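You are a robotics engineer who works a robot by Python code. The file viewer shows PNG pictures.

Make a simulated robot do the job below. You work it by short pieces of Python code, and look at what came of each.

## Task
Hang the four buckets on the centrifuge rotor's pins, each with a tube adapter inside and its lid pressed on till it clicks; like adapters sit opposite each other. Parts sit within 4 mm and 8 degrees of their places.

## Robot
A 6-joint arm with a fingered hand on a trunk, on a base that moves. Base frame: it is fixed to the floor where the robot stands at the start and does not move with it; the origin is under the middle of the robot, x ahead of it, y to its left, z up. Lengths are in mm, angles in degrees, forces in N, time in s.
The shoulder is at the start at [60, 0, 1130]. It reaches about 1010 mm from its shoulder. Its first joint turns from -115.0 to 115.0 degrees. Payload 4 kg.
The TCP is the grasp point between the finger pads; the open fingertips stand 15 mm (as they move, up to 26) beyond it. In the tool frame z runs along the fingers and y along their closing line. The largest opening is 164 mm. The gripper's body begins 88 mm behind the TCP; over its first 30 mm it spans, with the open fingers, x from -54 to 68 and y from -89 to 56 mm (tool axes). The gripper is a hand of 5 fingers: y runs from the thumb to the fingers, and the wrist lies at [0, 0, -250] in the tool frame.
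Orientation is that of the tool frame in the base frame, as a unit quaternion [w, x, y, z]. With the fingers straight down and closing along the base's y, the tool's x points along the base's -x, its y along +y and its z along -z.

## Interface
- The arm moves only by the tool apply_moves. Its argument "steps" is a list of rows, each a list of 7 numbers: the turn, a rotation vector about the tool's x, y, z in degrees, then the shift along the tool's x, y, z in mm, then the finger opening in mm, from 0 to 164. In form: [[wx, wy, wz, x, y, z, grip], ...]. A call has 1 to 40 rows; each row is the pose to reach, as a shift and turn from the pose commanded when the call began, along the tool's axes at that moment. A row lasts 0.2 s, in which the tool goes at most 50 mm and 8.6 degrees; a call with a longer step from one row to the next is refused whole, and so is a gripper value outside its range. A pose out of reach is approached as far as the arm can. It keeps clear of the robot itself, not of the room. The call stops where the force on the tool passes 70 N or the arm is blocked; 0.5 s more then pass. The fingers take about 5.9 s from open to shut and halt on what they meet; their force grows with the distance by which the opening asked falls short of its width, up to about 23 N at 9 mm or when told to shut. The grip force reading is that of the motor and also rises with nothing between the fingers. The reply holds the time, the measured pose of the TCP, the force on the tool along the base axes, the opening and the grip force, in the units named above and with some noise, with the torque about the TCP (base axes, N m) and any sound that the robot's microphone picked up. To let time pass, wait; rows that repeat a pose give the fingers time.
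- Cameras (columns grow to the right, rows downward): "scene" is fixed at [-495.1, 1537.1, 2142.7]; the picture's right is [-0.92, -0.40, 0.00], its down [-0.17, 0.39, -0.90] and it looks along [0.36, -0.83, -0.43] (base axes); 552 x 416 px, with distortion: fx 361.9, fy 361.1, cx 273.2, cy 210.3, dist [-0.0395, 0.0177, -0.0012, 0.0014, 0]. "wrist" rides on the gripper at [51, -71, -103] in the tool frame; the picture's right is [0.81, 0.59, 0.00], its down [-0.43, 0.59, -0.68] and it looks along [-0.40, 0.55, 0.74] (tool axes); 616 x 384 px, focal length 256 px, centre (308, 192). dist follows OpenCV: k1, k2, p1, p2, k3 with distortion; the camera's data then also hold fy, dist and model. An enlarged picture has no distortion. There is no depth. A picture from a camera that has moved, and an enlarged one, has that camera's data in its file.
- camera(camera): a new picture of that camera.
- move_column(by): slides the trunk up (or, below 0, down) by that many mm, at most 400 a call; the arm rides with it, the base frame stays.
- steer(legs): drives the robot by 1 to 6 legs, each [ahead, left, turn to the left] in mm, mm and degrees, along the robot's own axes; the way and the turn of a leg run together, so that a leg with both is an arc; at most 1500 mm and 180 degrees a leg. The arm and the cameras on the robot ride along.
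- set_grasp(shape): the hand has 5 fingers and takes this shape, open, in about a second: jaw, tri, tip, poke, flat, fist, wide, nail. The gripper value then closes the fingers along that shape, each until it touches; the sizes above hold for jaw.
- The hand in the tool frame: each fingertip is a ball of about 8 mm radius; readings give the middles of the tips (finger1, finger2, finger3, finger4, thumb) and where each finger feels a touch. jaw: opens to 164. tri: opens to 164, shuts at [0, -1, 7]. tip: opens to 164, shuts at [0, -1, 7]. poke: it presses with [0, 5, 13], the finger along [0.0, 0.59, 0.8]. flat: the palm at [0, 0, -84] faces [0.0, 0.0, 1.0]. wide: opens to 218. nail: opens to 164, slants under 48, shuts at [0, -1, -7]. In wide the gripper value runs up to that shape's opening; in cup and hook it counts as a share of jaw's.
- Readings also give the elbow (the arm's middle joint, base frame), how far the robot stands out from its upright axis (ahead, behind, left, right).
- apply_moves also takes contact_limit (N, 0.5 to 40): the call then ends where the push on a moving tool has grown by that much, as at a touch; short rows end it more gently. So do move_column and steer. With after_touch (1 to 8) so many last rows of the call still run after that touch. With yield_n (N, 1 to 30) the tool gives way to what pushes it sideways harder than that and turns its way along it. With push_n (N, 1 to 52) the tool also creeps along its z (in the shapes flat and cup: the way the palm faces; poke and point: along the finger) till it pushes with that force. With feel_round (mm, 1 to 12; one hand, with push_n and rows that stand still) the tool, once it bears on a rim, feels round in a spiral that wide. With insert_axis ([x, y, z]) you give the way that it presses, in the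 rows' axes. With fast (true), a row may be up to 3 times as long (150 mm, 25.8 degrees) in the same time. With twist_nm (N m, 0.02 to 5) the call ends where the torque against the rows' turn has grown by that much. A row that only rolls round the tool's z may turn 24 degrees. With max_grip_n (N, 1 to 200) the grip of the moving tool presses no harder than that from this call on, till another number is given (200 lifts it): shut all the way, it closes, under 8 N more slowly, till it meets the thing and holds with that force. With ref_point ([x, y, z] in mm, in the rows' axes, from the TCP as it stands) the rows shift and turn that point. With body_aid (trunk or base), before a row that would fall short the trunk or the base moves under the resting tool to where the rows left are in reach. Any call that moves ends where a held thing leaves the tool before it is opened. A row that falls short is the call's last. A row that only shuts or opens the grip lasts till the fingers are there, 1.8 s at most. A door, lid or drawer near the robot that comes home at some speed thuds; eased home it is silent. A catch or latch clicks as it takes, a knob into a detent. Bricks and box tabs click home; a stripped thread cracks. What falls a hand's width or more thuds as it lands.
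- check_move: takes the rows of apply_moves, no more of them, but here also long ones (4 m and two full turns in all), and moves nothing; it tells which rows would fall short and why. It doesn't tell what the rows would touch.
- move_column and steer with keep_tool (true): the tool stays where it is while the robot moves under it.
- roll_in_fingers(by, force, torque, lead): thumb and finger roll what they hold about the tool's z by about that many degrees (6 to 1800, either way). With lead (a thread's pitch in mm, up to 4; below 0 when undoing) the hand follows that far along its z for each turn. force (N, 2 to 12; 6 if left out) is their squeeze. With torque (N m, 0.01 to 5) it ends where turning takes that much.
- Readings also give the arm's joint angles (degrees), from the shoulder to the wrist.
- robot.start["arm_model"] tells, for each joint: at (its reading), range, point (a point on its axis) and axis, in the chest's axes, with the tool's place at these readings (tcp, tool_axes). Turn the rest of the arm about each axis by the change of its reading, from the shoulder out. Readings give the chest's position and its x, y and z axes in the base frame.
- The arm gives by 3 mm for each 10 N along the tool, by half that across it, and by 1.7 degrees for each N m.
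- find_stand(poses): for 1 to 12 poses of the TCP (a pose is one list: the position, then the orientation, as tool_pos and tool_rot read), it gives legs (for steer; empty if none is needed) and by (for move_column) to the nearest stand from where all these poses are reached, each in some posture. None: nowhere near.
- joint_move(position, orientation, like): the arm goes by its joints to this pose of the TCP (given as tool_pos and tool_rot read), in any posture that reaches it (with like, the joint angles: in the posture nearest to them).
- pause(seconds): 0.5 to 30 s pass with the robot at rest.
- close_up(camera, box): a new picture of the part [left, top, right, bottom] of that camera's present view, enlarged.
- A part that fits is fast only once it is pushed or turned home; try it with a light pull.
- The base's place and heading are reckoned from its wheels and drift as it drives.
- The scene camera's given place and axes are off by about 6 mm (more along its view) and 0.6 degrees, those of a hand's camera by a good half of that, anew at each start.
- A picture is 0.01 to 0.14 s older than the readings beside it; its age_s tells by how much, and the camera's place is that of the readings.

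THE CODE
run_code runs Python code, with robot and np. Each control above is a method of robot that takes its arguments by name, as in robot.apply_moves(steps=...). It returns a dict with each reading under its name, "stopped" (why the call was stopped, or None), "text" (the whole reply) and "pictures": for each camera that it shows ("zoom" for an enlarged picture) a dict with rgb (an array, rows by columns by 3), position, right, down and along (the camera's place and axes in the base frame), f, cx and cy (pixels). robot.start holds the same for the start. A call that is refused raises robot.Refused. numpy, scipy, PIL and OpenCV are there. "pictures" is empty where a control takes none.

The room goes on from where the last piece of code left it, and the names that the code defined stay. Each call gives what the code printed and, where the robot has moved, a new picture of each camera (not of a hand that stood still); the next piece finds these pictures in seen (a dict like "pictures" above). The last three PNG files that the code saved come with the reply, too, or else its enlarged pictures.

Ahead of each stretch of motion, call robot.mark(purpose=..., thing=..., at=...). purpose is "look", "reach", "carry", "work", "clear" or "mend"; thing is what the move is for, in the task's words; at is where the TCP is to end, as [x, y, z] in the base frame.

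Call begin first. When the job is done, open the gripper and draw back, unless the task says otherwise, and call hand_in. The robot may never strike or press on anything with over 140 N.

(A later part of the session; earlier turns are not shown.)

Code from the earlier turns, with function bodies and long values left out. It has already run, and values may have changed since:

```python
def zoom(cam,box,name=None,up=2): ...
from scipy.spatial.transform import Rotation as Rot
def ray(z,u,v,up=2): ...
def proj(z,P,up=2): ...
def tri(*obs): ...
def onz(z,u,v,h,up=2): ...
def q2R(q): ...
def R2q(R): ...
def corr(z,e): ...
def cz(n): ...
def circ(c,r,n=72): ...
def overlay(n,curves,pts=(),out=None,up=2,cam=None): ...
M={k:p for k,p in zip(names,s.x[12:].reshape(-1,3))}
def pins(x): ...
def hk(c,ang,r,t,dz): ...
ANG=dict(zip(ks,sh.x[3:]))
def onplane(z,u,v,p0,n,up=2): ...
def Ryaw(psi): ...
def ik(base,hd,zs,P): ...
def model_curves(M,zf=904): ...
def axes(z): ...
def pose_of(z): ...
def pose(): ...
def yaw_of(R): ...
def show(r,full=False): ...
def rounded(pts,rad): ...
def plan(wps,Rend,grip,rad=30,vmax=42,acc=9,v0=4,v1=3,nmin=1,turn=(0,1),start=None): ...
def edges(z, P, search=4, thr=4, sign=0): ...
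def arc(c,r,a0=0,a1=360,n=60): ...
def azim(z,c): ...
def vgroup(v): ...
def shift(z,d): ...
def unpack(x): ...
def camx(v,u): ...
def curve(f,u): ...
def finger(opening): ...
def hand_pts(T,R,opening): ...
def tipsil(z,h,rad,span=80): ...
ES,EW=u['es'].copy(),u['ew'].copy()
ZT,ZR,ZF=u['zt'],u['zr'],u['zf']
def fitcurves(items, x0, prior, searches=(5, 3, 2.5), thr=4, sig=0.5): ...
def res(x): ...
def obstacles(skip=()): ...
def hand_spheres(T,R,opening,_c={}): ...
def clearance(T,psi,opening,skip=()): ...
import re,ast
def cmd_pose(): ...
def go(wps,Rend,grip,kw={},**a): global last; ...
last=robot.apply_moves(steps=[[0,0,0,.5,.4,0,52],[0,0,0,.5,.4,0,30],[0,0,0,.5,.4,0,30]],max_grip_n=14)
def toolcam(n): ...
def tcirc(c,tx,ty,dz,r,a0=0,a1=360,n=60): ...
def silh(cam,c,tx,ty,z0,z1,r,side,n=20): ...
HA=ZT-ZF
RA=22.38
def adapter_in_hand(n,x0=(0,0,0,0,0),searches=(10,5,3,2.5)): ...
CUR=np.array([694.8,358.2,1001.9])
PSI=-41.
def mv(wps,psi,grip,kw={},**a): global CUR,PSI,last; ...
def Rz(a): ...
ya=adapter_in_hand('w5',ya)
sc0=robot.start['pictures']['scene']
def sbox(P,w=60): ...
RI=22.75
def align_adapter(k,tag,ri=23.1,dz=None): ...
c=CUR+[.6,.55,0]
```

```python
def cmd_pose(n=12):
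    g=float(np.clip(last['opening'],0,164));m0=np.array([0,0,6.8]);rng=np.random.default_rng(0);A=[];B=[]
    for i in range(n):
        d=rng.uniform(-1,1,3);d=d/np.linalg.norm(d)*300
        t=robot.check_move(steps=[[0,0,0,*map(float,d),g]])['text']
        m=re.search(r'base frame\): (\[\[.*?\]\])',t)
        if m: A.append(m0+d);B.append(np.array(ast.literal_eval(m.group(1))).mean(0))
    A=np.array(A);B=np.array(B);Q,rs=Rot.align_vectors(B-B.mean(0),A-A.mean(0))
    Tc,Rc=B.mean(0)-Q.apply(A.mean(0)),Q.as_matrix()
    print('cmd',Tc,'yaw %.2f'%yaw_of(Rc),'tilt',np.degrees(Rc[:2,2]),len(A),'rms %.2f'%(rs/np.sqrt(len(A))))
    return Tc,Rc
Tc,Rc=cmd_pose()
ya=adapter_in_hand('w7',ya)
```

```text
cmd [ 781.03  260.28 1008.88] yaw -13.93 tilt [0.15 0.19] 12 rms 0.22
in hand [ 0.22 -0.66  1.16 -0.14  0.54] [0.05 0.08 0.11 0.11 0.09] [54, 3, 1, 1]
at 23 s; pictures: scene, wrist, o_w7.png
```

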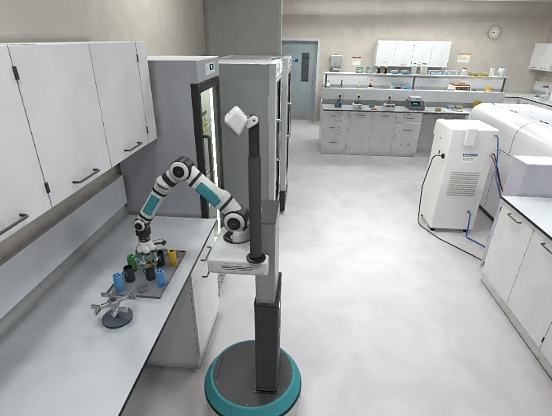

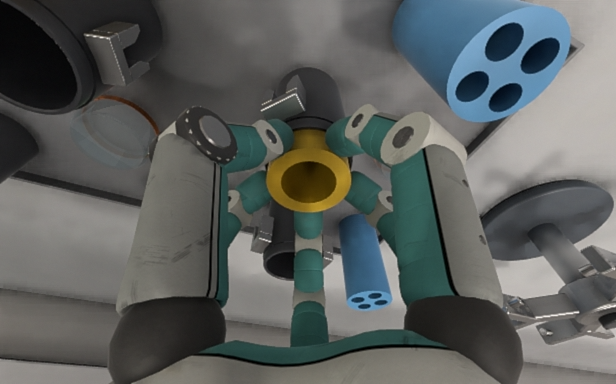

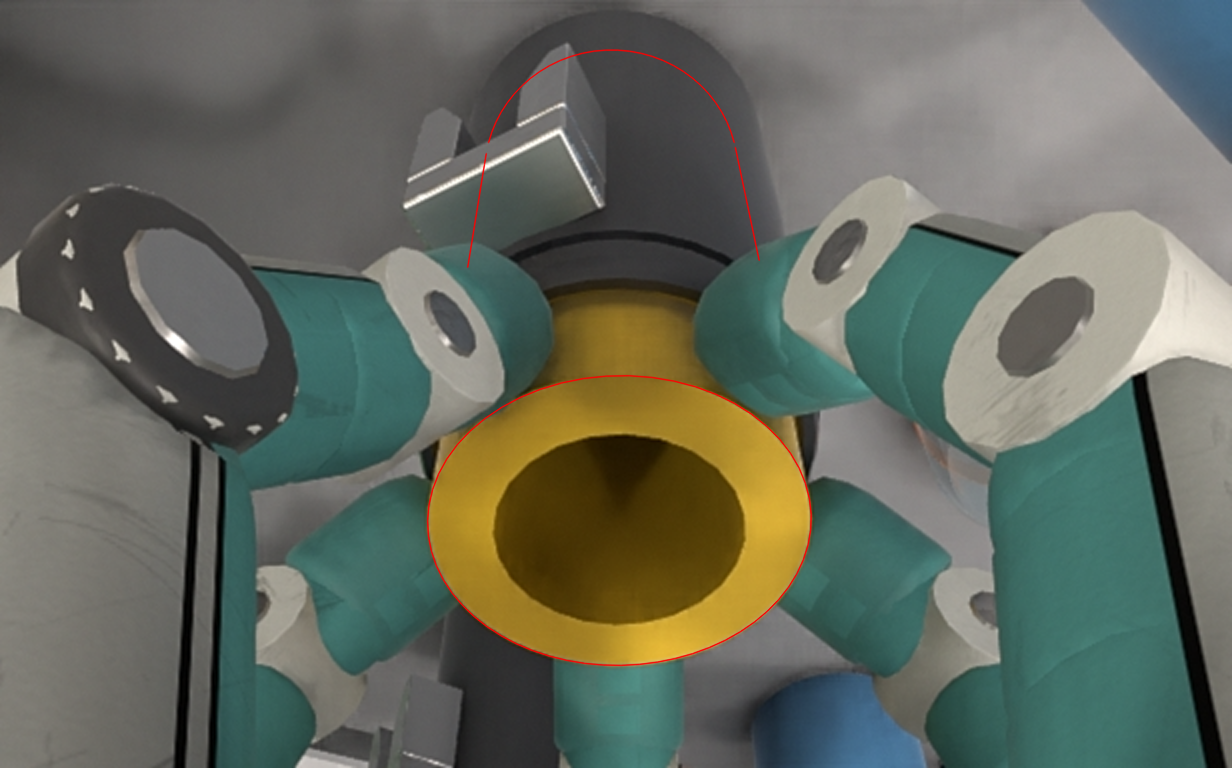

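```python
def mv(wps,psi,grip,kw={},pre=(),post=(),rel=False,**a):
    global last,CUR,RC,PSI
    psi=PSI if psi is None else psi
    if rel: wps=[CUR+np.array(w) for w in wps]
    rows,W=plan(wps,psi,grip,start=(CUR,RC),**a)
    rows=[[0,0,0,0,0,0,float(g)] for g in pre]+rows+[rows[-1][:6]+[float(g)] for g in post]
    last=robot.apply_moves(steps=rows,**kw);print(len(rows),'rows');show(last)
    if last['stopped'] or 'push_n' in kw or 'yield_n' in kw: CUR,RC=cmd_pose()
    else: CUR,RC=np.array(wps[-1],float),(Ryaw(psi) if np.isscalar(psi) else psi)
    PSI=yaw_of(RC)
CUR,RC=Tc,Rc;PSI=yaw_of(RC)
robot.mark(purpose='clear',thing='yellow tube adapter',at=[781,260,1009])
last=robot.apply_moves(steps=[[0,0,0,0,0,0,56]]);show(last)
M['Y1']=np.array([781.5,259.5,1006])
p=M['L1']
robot.mark(purpose='reach',thing='lid',at=[755,359,929])
mv([[CUR[0],CUR[1],1040],[p[0],p[1],1040],[p[0],p[1],1005]],-14,70,rad=[20,22])
zoom('wrist',[228,45,388,145],'w8');zoom('scene',sbox([765,310,970],70),'s8')
overlay('w8',model_curves(M,ZF));overlay('s8',model_curves(M,ZF))
```

```text
clock: 24.0
tool_pos: [781.8, 260.5, 1008.8]
wrist_force: [1.1, -0.1, -0.7]
mean force: [0.08, 0.05, -0.27]
moment: [0.01, 0.01, -0.02]
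opening: 56.7
grip_force: 0.0
fingertips: [[33.3, -10.9, 6.2], [21.2, 28.8, 5.5], [-21.5, 29.1, 5.8], [-34.3, -11.2, 6.7], [0.0, -36.0, 5.4]]
joint angles: [3.0, 39.8, 0.0, 106.6, 0.6, 33.2, -62.1]
joints allow a turn about the tool's z of: [230.0, -110.0]
=> T [ 781.45  260.37 1007.59] yaw -13.86 tilt [0.16 0.3 ] stopped None
8 rows
clock: 26.1
tool_pos: [756.4, 359.7, 1004.8]
wrist_force: [-0.3, 0.7, 0.7]
moment: [-0.03, 0.02, 0.0]
opening: 70.6
grip_force: 0.1
fingertips: [[41.5, -12.7, 5.6], [25.0, 34.6, 5.2], [-24.4, 35.7, 6.5], [-41.6, -13.4, 7.1], [-0.2, -42.8, 6.3]]
joint angles: [-8.5, 41.4, 0.0, 104.3, -0.2, 34.2, -49.9]
joints allow a turn about the tool's z of: [220.0, -120.0]
=> T [ 754.97  360.09 1004.59] yaw -14.08 tilt [ 0.17 -0.21] stopped None
at 26 s; pictures: scene, wrist, s8.png, o_w8.png, o_s8.png
```

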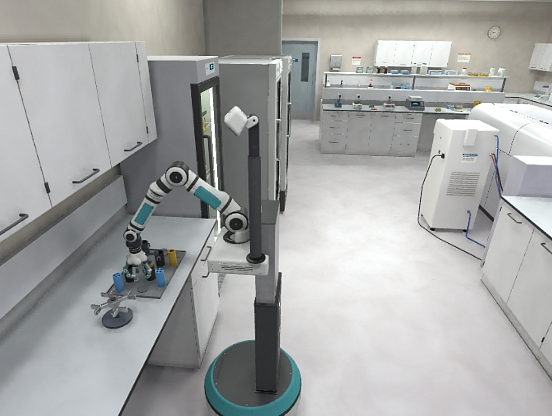

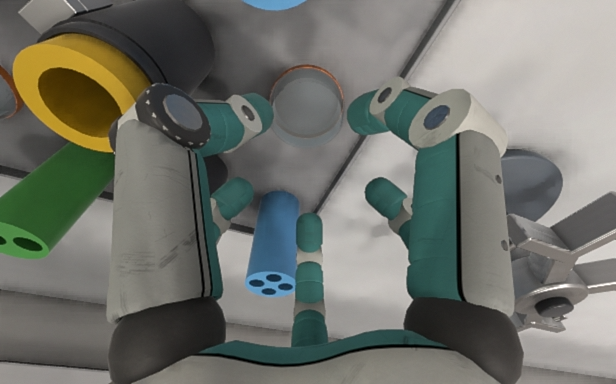

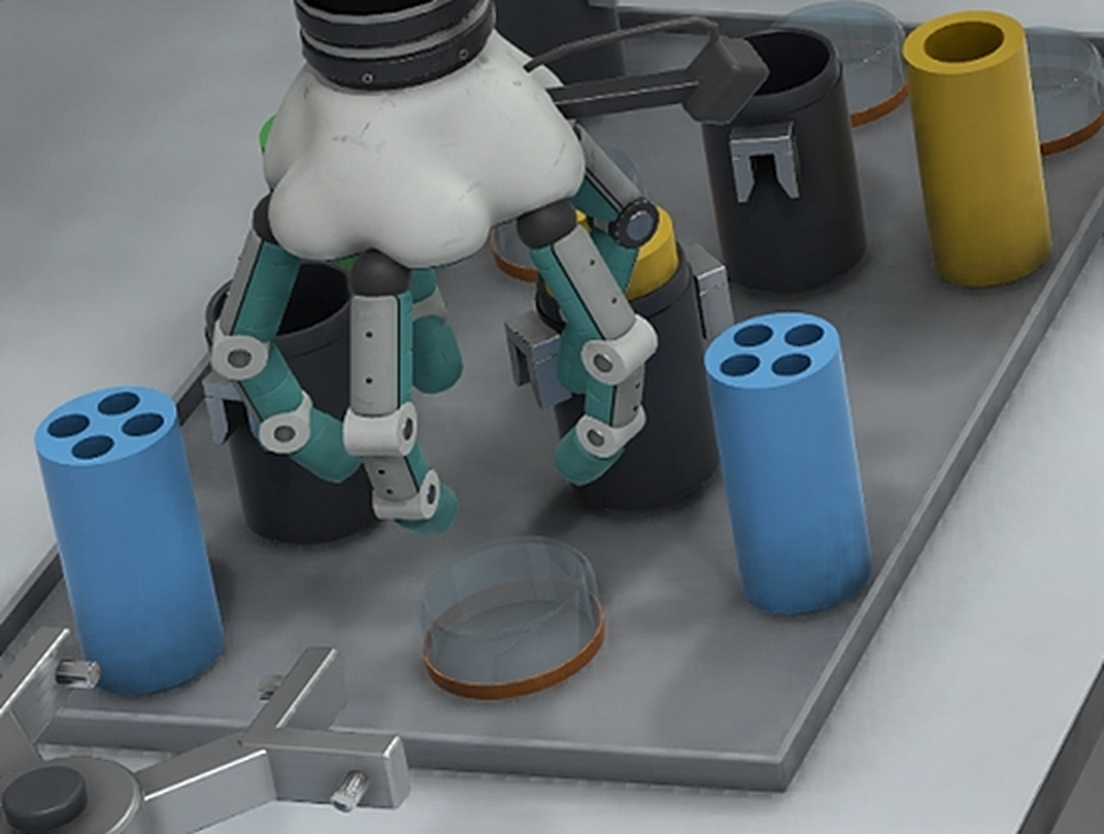

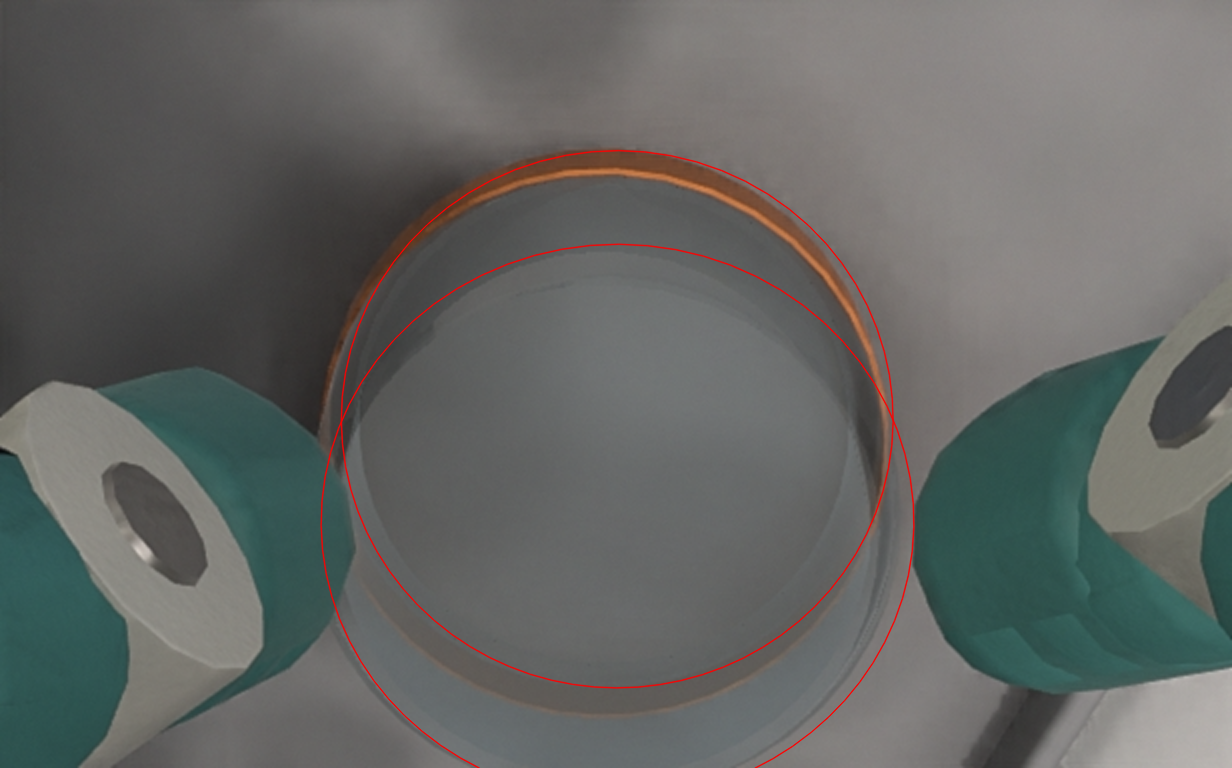

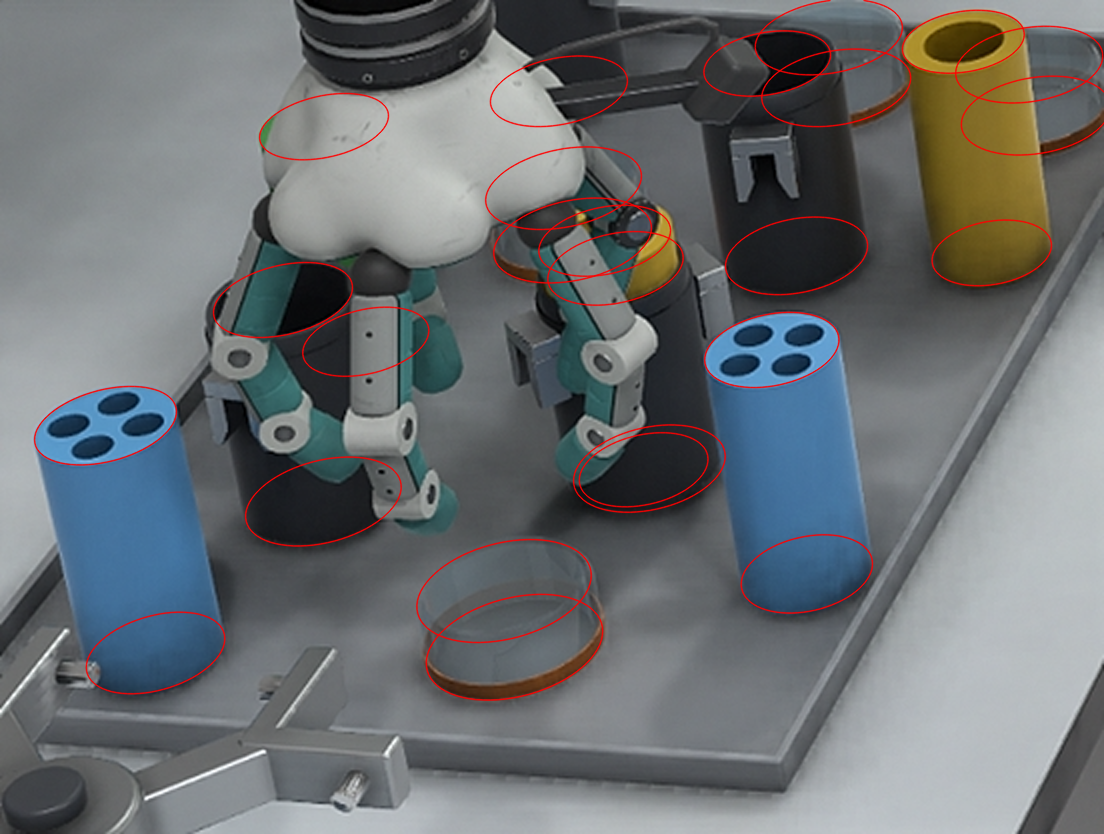

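```python
M['kA'][:2]=[781.5,259.3];M['L1'][:2]=[754.8,358.0]
print([clearance([755.3,357.5,z_],-14,70,['L1']) for z_ in (1000,980,960,945,929)])
mv([[755.2,357.5,985],[755.2,357.5,929]],-14,70,rad=10,vmax=25,acc=6,v1=2)
zoom('wrist',[208,65,408,235],'w9');zoom('scene',sbox([755,358,935],50),'s9')
overlay('w9',[circ([*M['L1'][:2],ZF],29.7),circ([*M['L1'][:2],ZF+24],29.2)])
```

```text
[(22.0, 'B1'), (17.3, 'B1'), (13.5, 'B1'), (12.1, 'kA'), (12.1, 'kA')]
7 rows
clock: 27.9
tool_pos: [756.9, 356.7, 926.9]
wrist_force: [-0.1, -0.4, -0.1]
moment: [-0.02, -0.03, 0.0]
opening: 70.6
grip_force: 0.1
fingertips: [[41.5, -12.7, 5.6], [25.0, 34.6, 5.2], [-24.4, 35.7, 6.5], [-41.6, -13.4, 7.1], [-0.2, -42.8, 6.3]]
joint angles: [-8.2, 51.4, 0.0, 100.9, -0.3, 27.5, -50.1]
joints allow a turn about the tool's z of: [220.0, -120.0]
=> T [756.03 356.58 928.12] yaw -13.98 tilt [ 0.03 -0.12] stopped None
at 28 s; pictures: scene, wrist, w9.png, s9.png, o_w9.png
```

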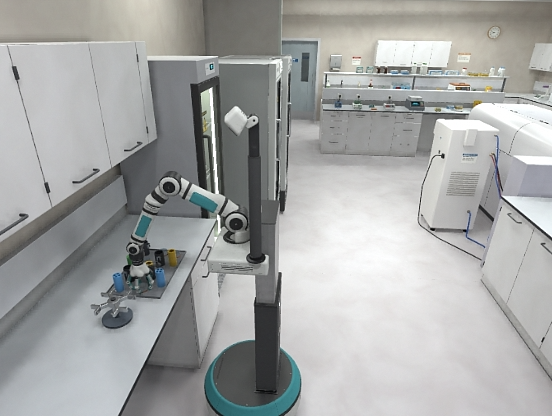

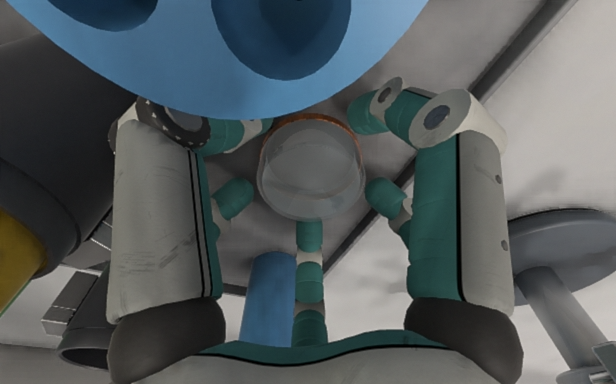

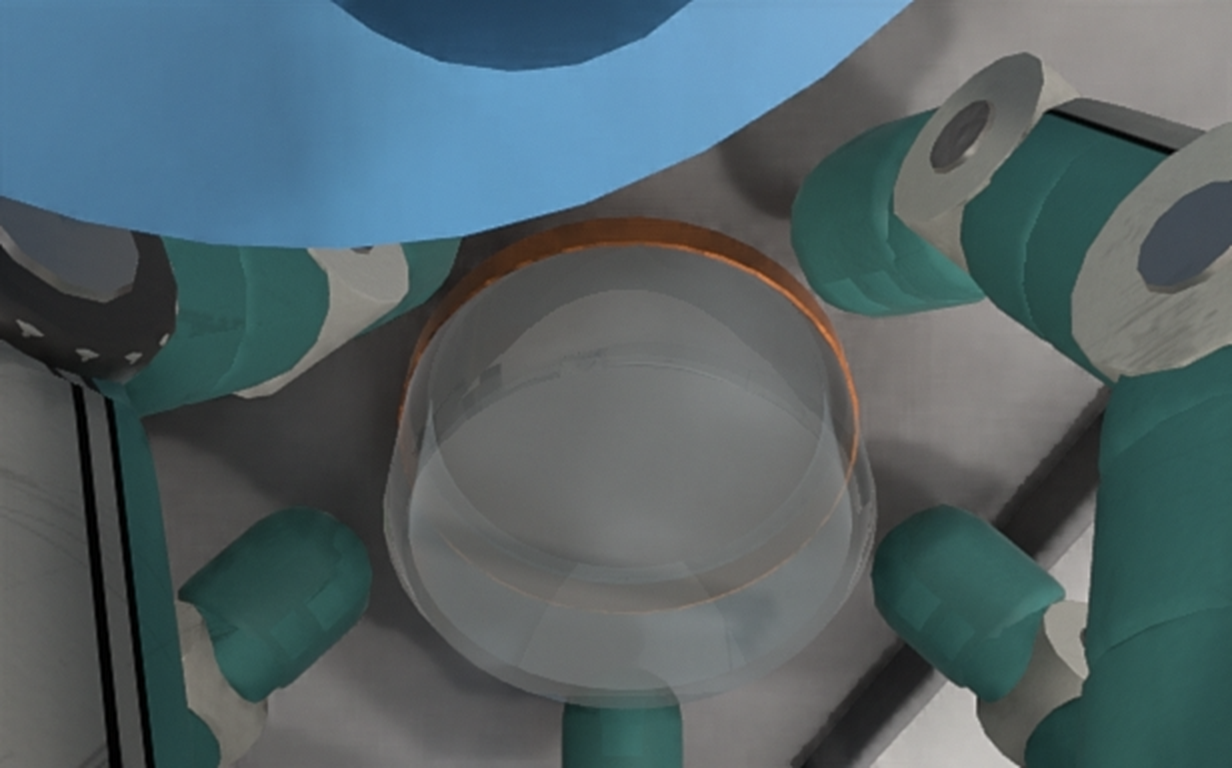

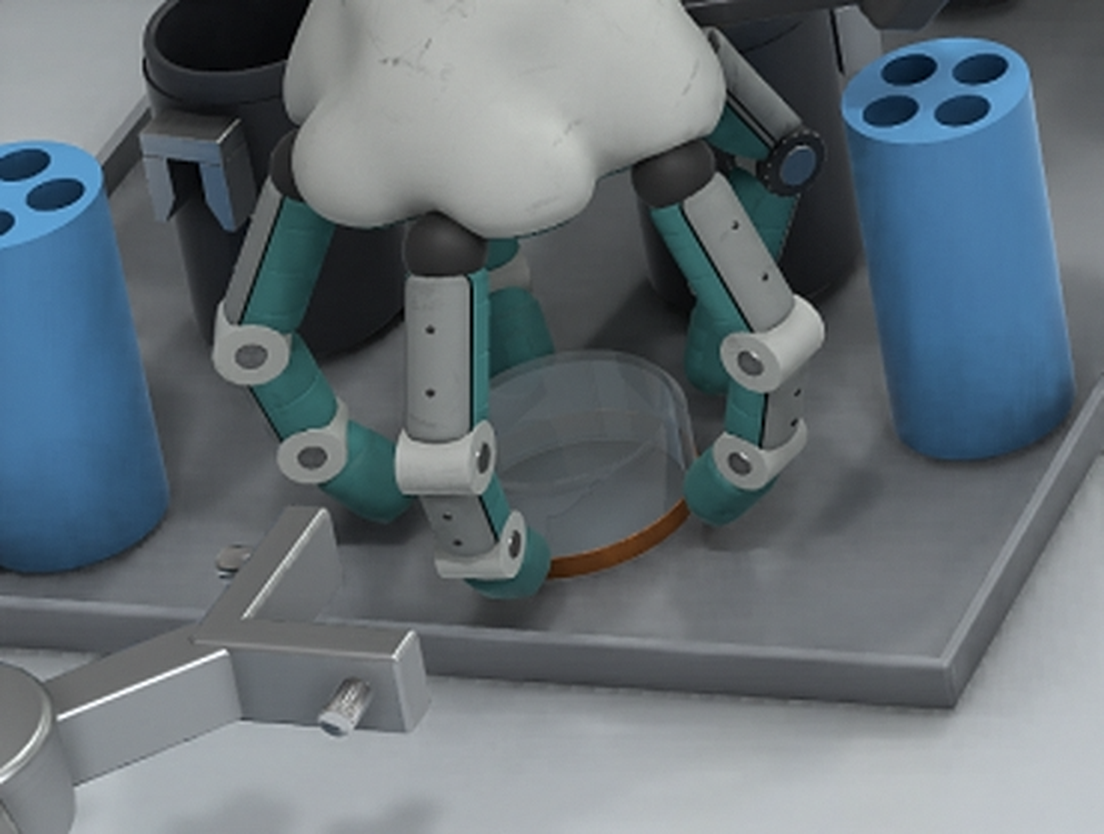

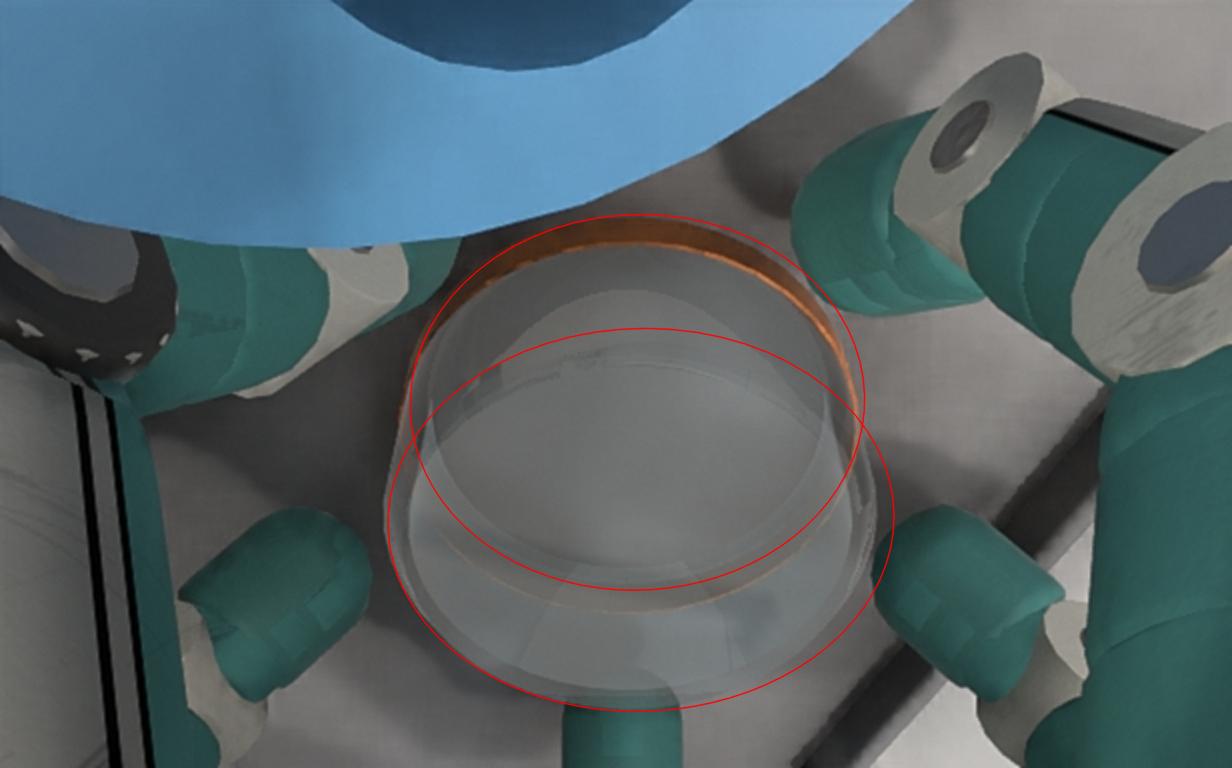

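```python
def grip(g,d=(0,0,0),n=1,**kw):
    global last,CUR
    v=list(map(float,RC.T@np.array(d,float)))
    last=robot.apply_moves(steps=[[0,0,0,*v,float(g)]]*n,**kw);CUR=CUR+d;show(last)
grip(30,(-.5,.6,0),2,max_grip_n=200)
zoom('wrist',[208,65,408,235],'w10')
if 48<last['opening']<62:
    p=M['kA']
    robot.mark(purpose='carry',thing='lid',at=[781,259,1019])
    mv([[CUR[0],CUR[1],1050],[p[0],p[1],1050],[p[0],p[1],1030]],-14,30,rad=[35,16],v1=2)
    zoom('wrist',[208,65,408,235],'w11');zoom('scene',sbox(M['kA'],50),'s11')
```

```text
clock: 29.1
tool_pos: [754.4, 357.9, 927.1]
wrist_force: [0.4, -0.8, 0.1]
moment: [-0.03, 0.0, 0.01]
opening: 52.7
grip_force: 23.2
fingertips: [[32.0, -11.0, 5.8], [20.6, 27.3, 5.6], [-19.7, 27.1, 5.9], [-31.6, -9.2, 6.1], [0.1, -32.5, 6.5]]
touch: [[28.3, -8.9, 6.1], [16.8, 23.4, 6.0], [-15.5, 23.4, 5.7], [-27.3, -7.8, 5.5], [0.9, -29.3, 6.0]]
joint angles: [-8.3, 51.3, 0.0, 101.1, -0.2, 27.4, -50.1]
joints allow a turn about the tool's z of: [220.0, -120.0]
=> T [755.08 356.1  927.44] yaw -14.00 tilt [ 0.15 -0.14] stopped None
10 rows
clock: 31.4
tool_pos: [781.4, 258.8, 1030.1]
wrist_force: [0.8, -0.5, -0.2]
moment: [0.01, -0.04, -0.02]
opening: 52.7
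grip_force: 23.2
fingertips: [[32.0, -11.0, 5.8], [20.6, 27.3, 5.6], [-19.7, 27.1, 5.9], [-31.6, -9.2, 6.1], [0.1, -32.5, 6.5]]
touch: [[28.1, -9.6, 5.9], [17.3, 24.3, 6.3], [-16.9, 24.1, 6.5], [-26.6, -8.4, 5.8], [0.6, -28.1, 5.7]]
joint angles: [3.0, 37.1, 0.0, 107.1, -0.1, 35.7, -61.5]
joints allow a turn about the tool's z of: [230.0, -110.0]
=> T [ 780.5   258.76 1029.81] yaw -14.02 tilt [ 0.04 -0.04] stopped None
at 31 s; pictures: scene, wrist, w10.png, w11.png, s11.png
```

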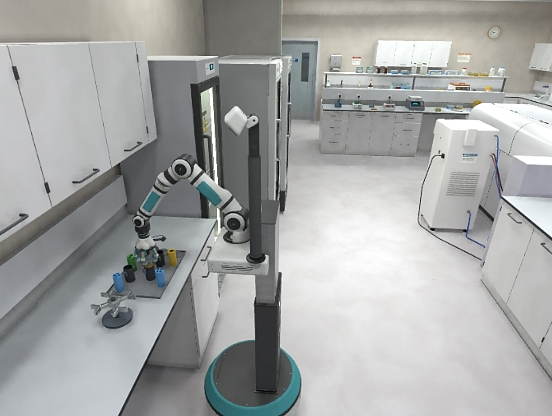

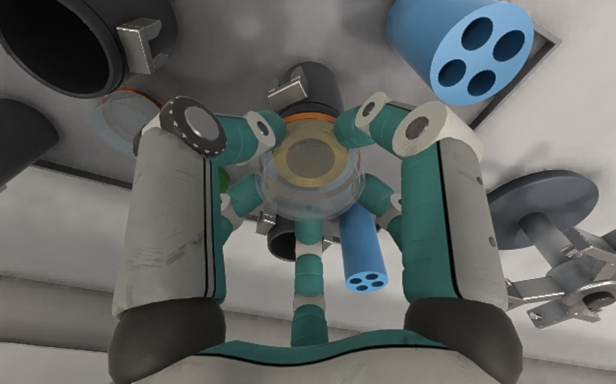

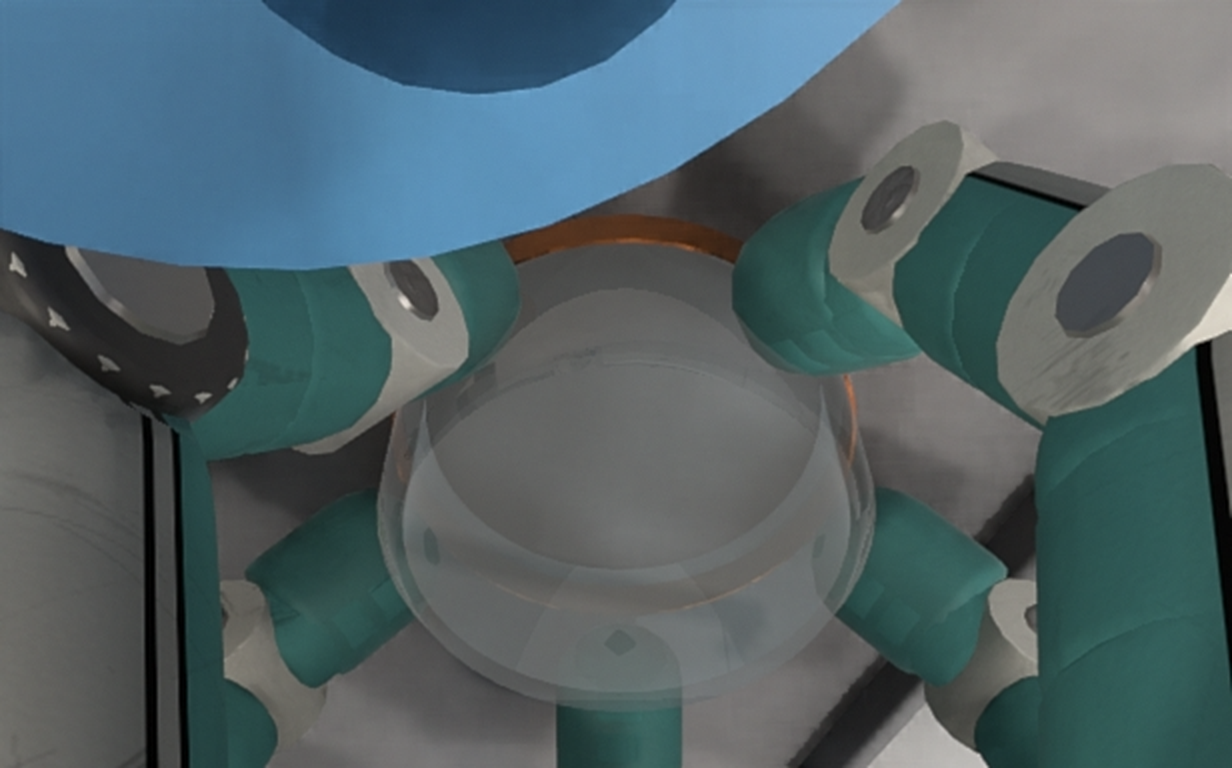

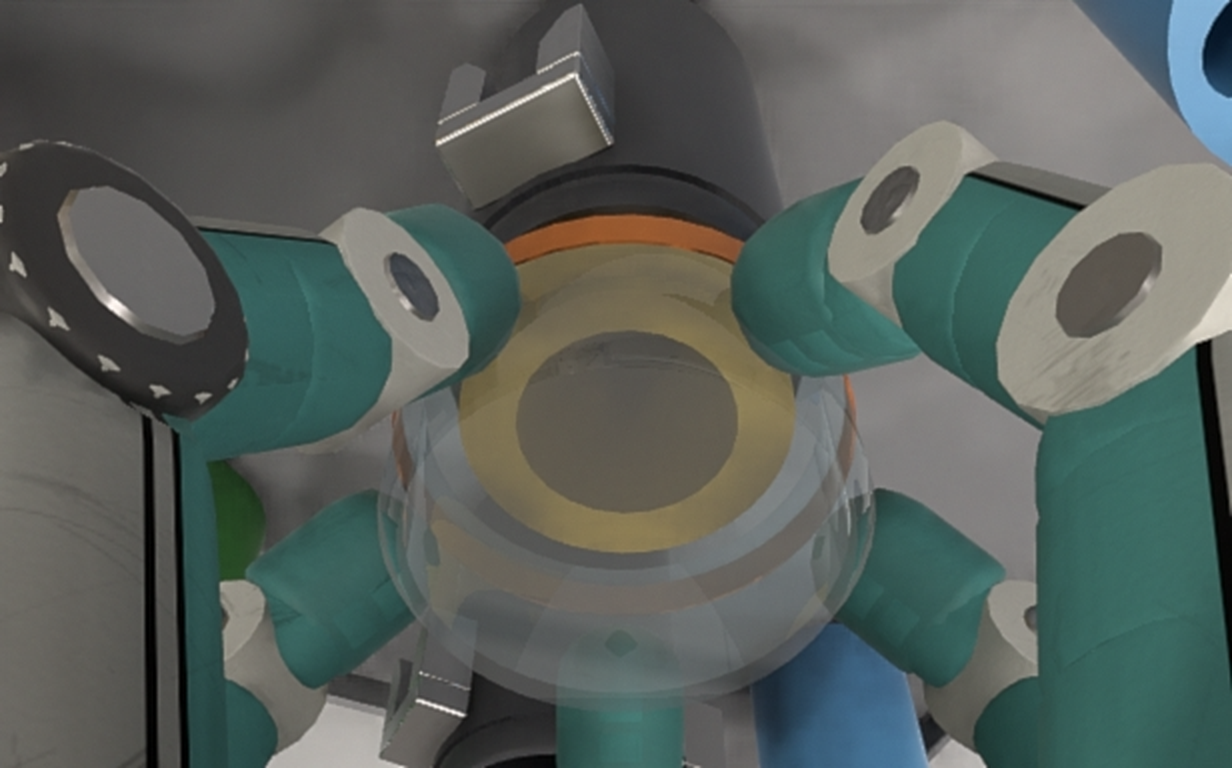

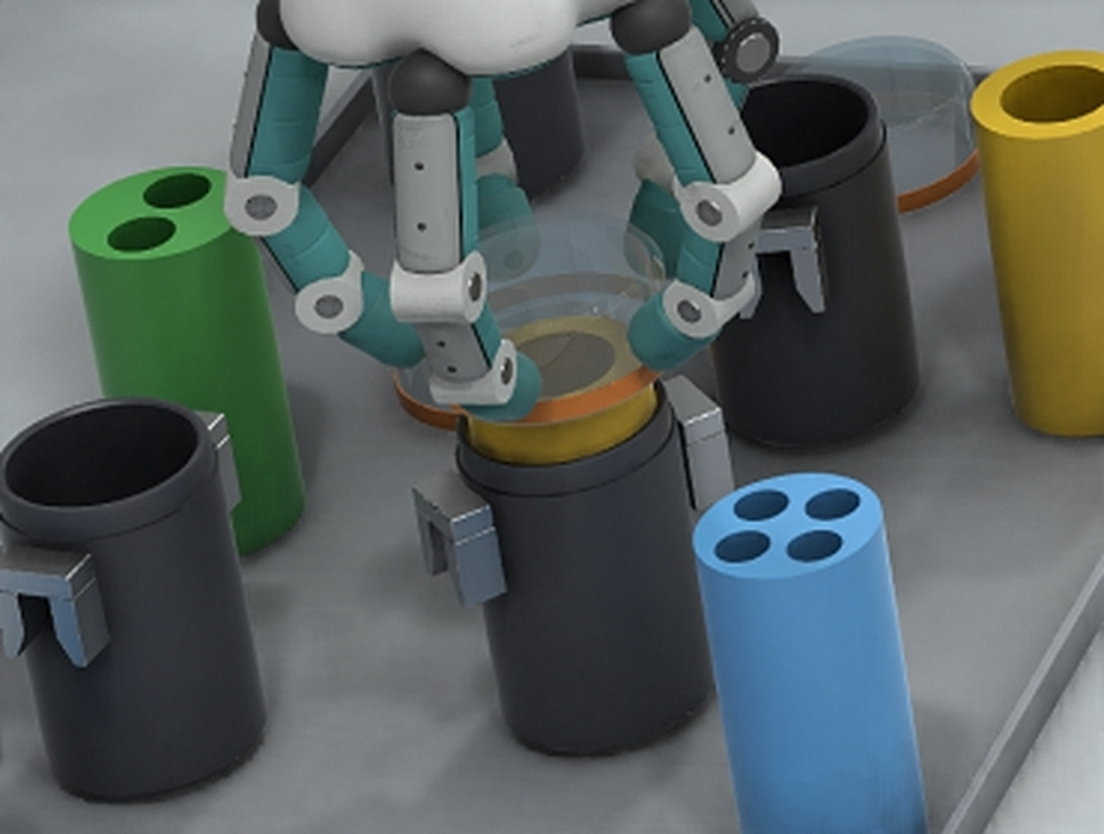

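```python
c8,c9=toolcam('w8'),toolcam('w9')
def lid_items(cam,cen,dim,tl=lambda y:(0,0),near=70,far=55):
    return [(cam,lambda y:tcirc(cen(y),*tl(y),0,dim(y)[0],234-near,234+near,30),1),
            (cam,lambda y:tcirc(cen(y),*tl(y),dim(y)[2],dim(y)[1],234-near,234+near,30),1),
            (cam,lambda y:tcirc(cen(y),*tl(y),0,dim(y)[3],54-75,54+75,30),1),
            (cam,lambda y:tcirc(cen(y),*tl(y),dim(y)[2],dim(y)[0],54-far,54+far,30),1),
            (cam,lambda y:tcirc(cen(y),*tl(y),dim(y)[5],dim(y)[4],54-100,54+100,40),1)]
it=lid_items(c8,lambda y:y[0:3],lambda y:y[6:])+lid_items(c9,lambda y:y[3:6],lambda y:y[6:])
y0=np.array([1.5,-1.7,-98.2,-.6,1,-21.7,29.6,29,4,26.5,28.5,24])
y,sd,ne=fitcurves(it,y0,np.array([3,3,.5,3,3,.5,1,1,1,1,1,1]),(6,4,3,2),thr=1.0);print(y,sd,ne)
LD=y[6:].copy()
overlay('w9',[f(y) for c,f,w in it if c is c9],cam=c9);overlay('w8',[f(y) for c,f,w in it if c is c8],cam=c8)
c11=toolcam('w11')
it=lid_items(c11,lambda y:y[:3],lambda y:LD,lambda y:y[3:5],near=26)
it+=[(c11,lambda y:arc(y[5:8],y[8]),1),(c11,lambda y:arc(y[5:8],RA,54-120,54+120),1)]
y,sd,ne=fitcurves(it,np.array([-.3,.5,-21.5,0,0,0,1,-24.5,14.8]),np.array([3,3,3,2,2,3,3,3,.5]),(6,4,3,2),thr=1.0);print(y,sd,ne)
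overlay('w11',[f(y) for c,f,w in it],cam=c11)
```

```text
[  0.77  -1.88 -98.05  -0.5    0.47 -22.    29.2   28.66   5.53  25.74
  27.42  25.6 ] [0.11 0.16 0.42 0.11 0.16 0.27 0.07 0.06 0.13 0.07 0.09 0.14] [29, 28, 17, 30, 16, 29, 26, 23, 28, 32]
[ -0.46  -0.44 -20.79  -0.17   0.08   0.28   1.45 -23.04  14.8 ] [0.05 0.07 0.11 0.13 0.12 0.07 0.1  0.15 0.03] [30, 29, 25, 21, 33, 60, 57]
at 31 s; pictures: o_w9.png, o_w8.png, o_w11.png
```

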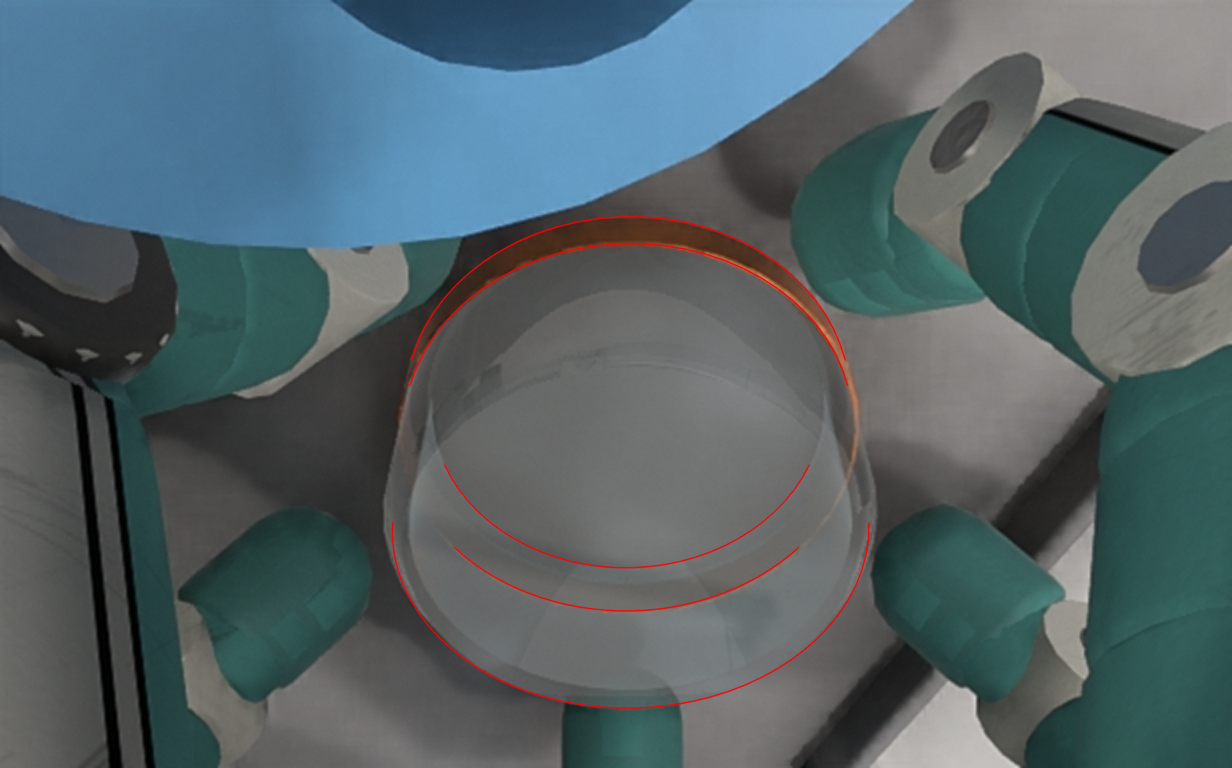

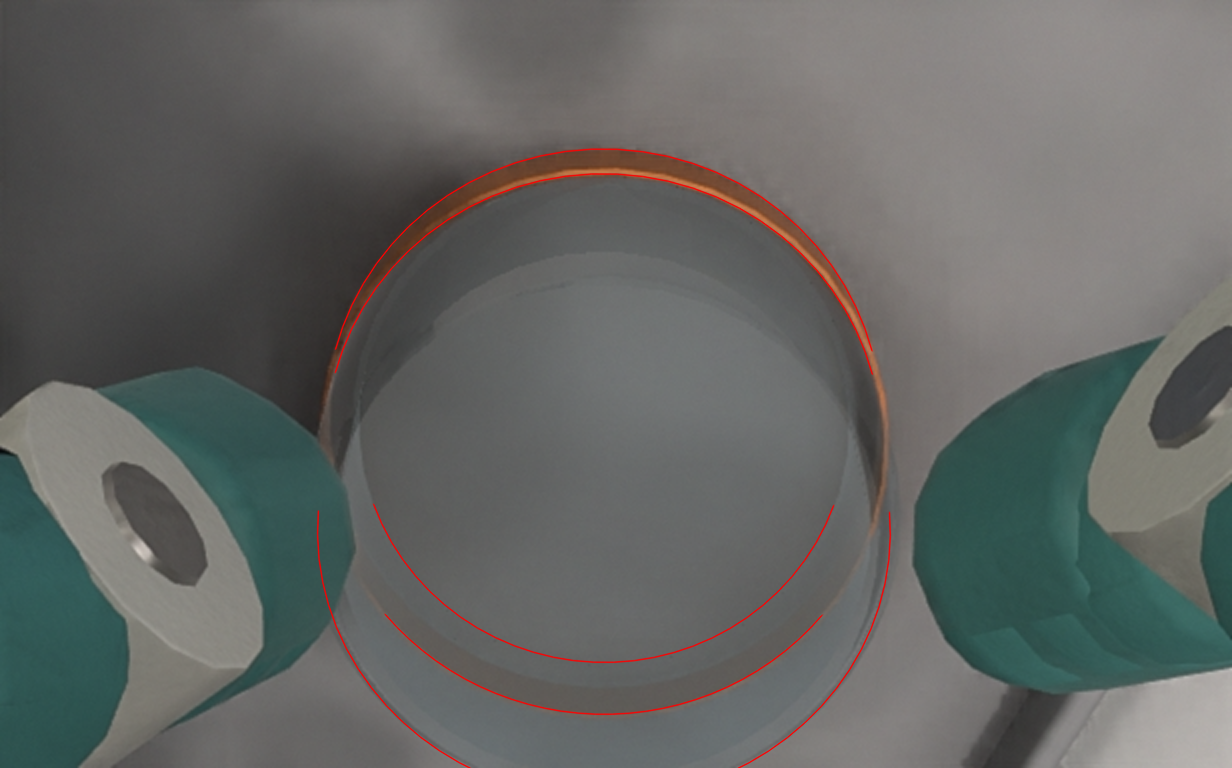

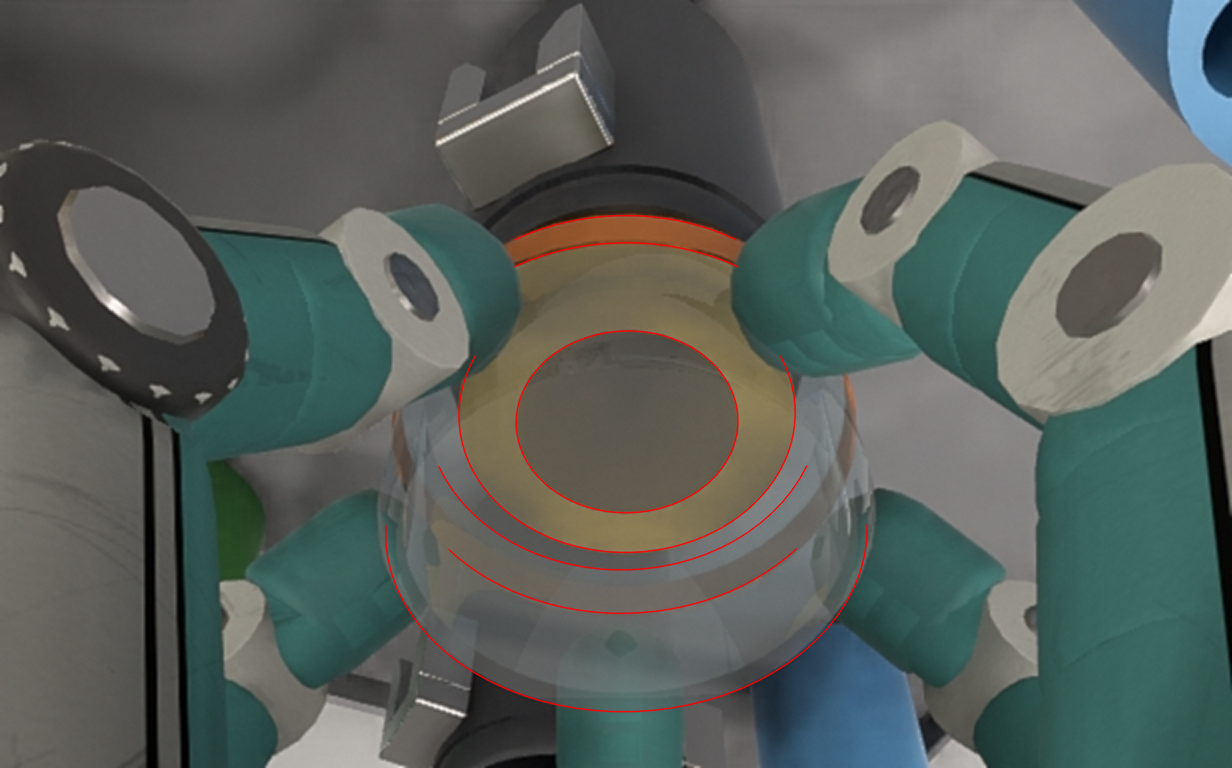

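```python
YL=y[:5].copy()
def seg(a,b,n=10): return np.linspace(np.array(a,float),np.array(b,float),n)
def bucket_curves(c,ang,ro=26.3,hz=-10.7,hr=36.8,hw=10.6):
    cur=[circ(c,23.4),circ(np.array(c)+[0,0,-9],ro),circ(np.array(c)+[0,0,ZF-ZR],ro-.3)]
    for sg in(1,-1):
        cur.append(np.array([hk(c,ang,sg*r_,t,hz) for r_,t in[(26,-hw),(hr,-hw),(hr,hw),(26,hw)]]))
        cur.append(np.array([hk(c,ang,sg*hr,t,z_) for t,z_ in[(-hw,hz),(-hw,-37),(-8,-37),(-4.2,-28),(-4.2,-17),(4.2,-17),(4.2,-28),(8,-37),(hw,-37),(hw,hz)]]))
    return cur
def lid_curves(c): return [circ(c,LD[0]),circ(np.array(c)+[0,0,LD[2]],LD[0]),circ(np.array(c)+[0,0,24],28.5)]
overlay('w11',bucket_curves([.28,1.45,-36],ANG['kA']+14),cam=c11)
overlay('w7',bucket_curves([.22,-.66,-14],ANG['kA']+14),cam=toolcam('w7'))
cs=cz('s11');p=M['kA'];az=azim(cs,p)
it=[(cs,lambda y:arc([y[0],y[1],1009],LD[0],az-5,az+60,25),1),(cs,lambda y:arc([y[0],y[1],1009+LD[2]],LD[1],az-5,az+45,20),1),
    (cs,lambda y:arc([y[0],y[1],1009+LD[5]],LD[4],az+110,az+235,30),1),
    (cs,lambda y:arc([y[2],y[3],1006.8],RA,az+110,az+220,30),1),(cs,lambda y:arc([y[2],y[3],1006.8],14.8,az-20,az+220,30),1),
    (cs,lambda y:arc([y[4],y[5],ZF],25.92,az-75,az+60,30),1),(cs,lambda y:silh(cs,[y[4],y[5],ZF],0,0,4,45,26.2,-1),1),(cs,lambda y:silh(cs,[y[4],y[5],ZF],0,0,4,45,26.2,1),1)]
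y,sd,ne=fitcurves(it,np.array([780,258,781.5,259.5,781.5,259.5]),np.full(6,3.),(5,3,2),thr=1);print(y,sd,ne)
overlay('s11',[f(y) for c,f,w in it])
```

```text
[782.12 256.8  782.61 257.38 779.81 260.83] [0.11 0.14 0.09 0.08 0.12 0.11] [10, 17, 13, 24, 28, 26, 16, 20]
at 31 s; pictures: o_w11.png, o_w7.png, o_s11.png
```

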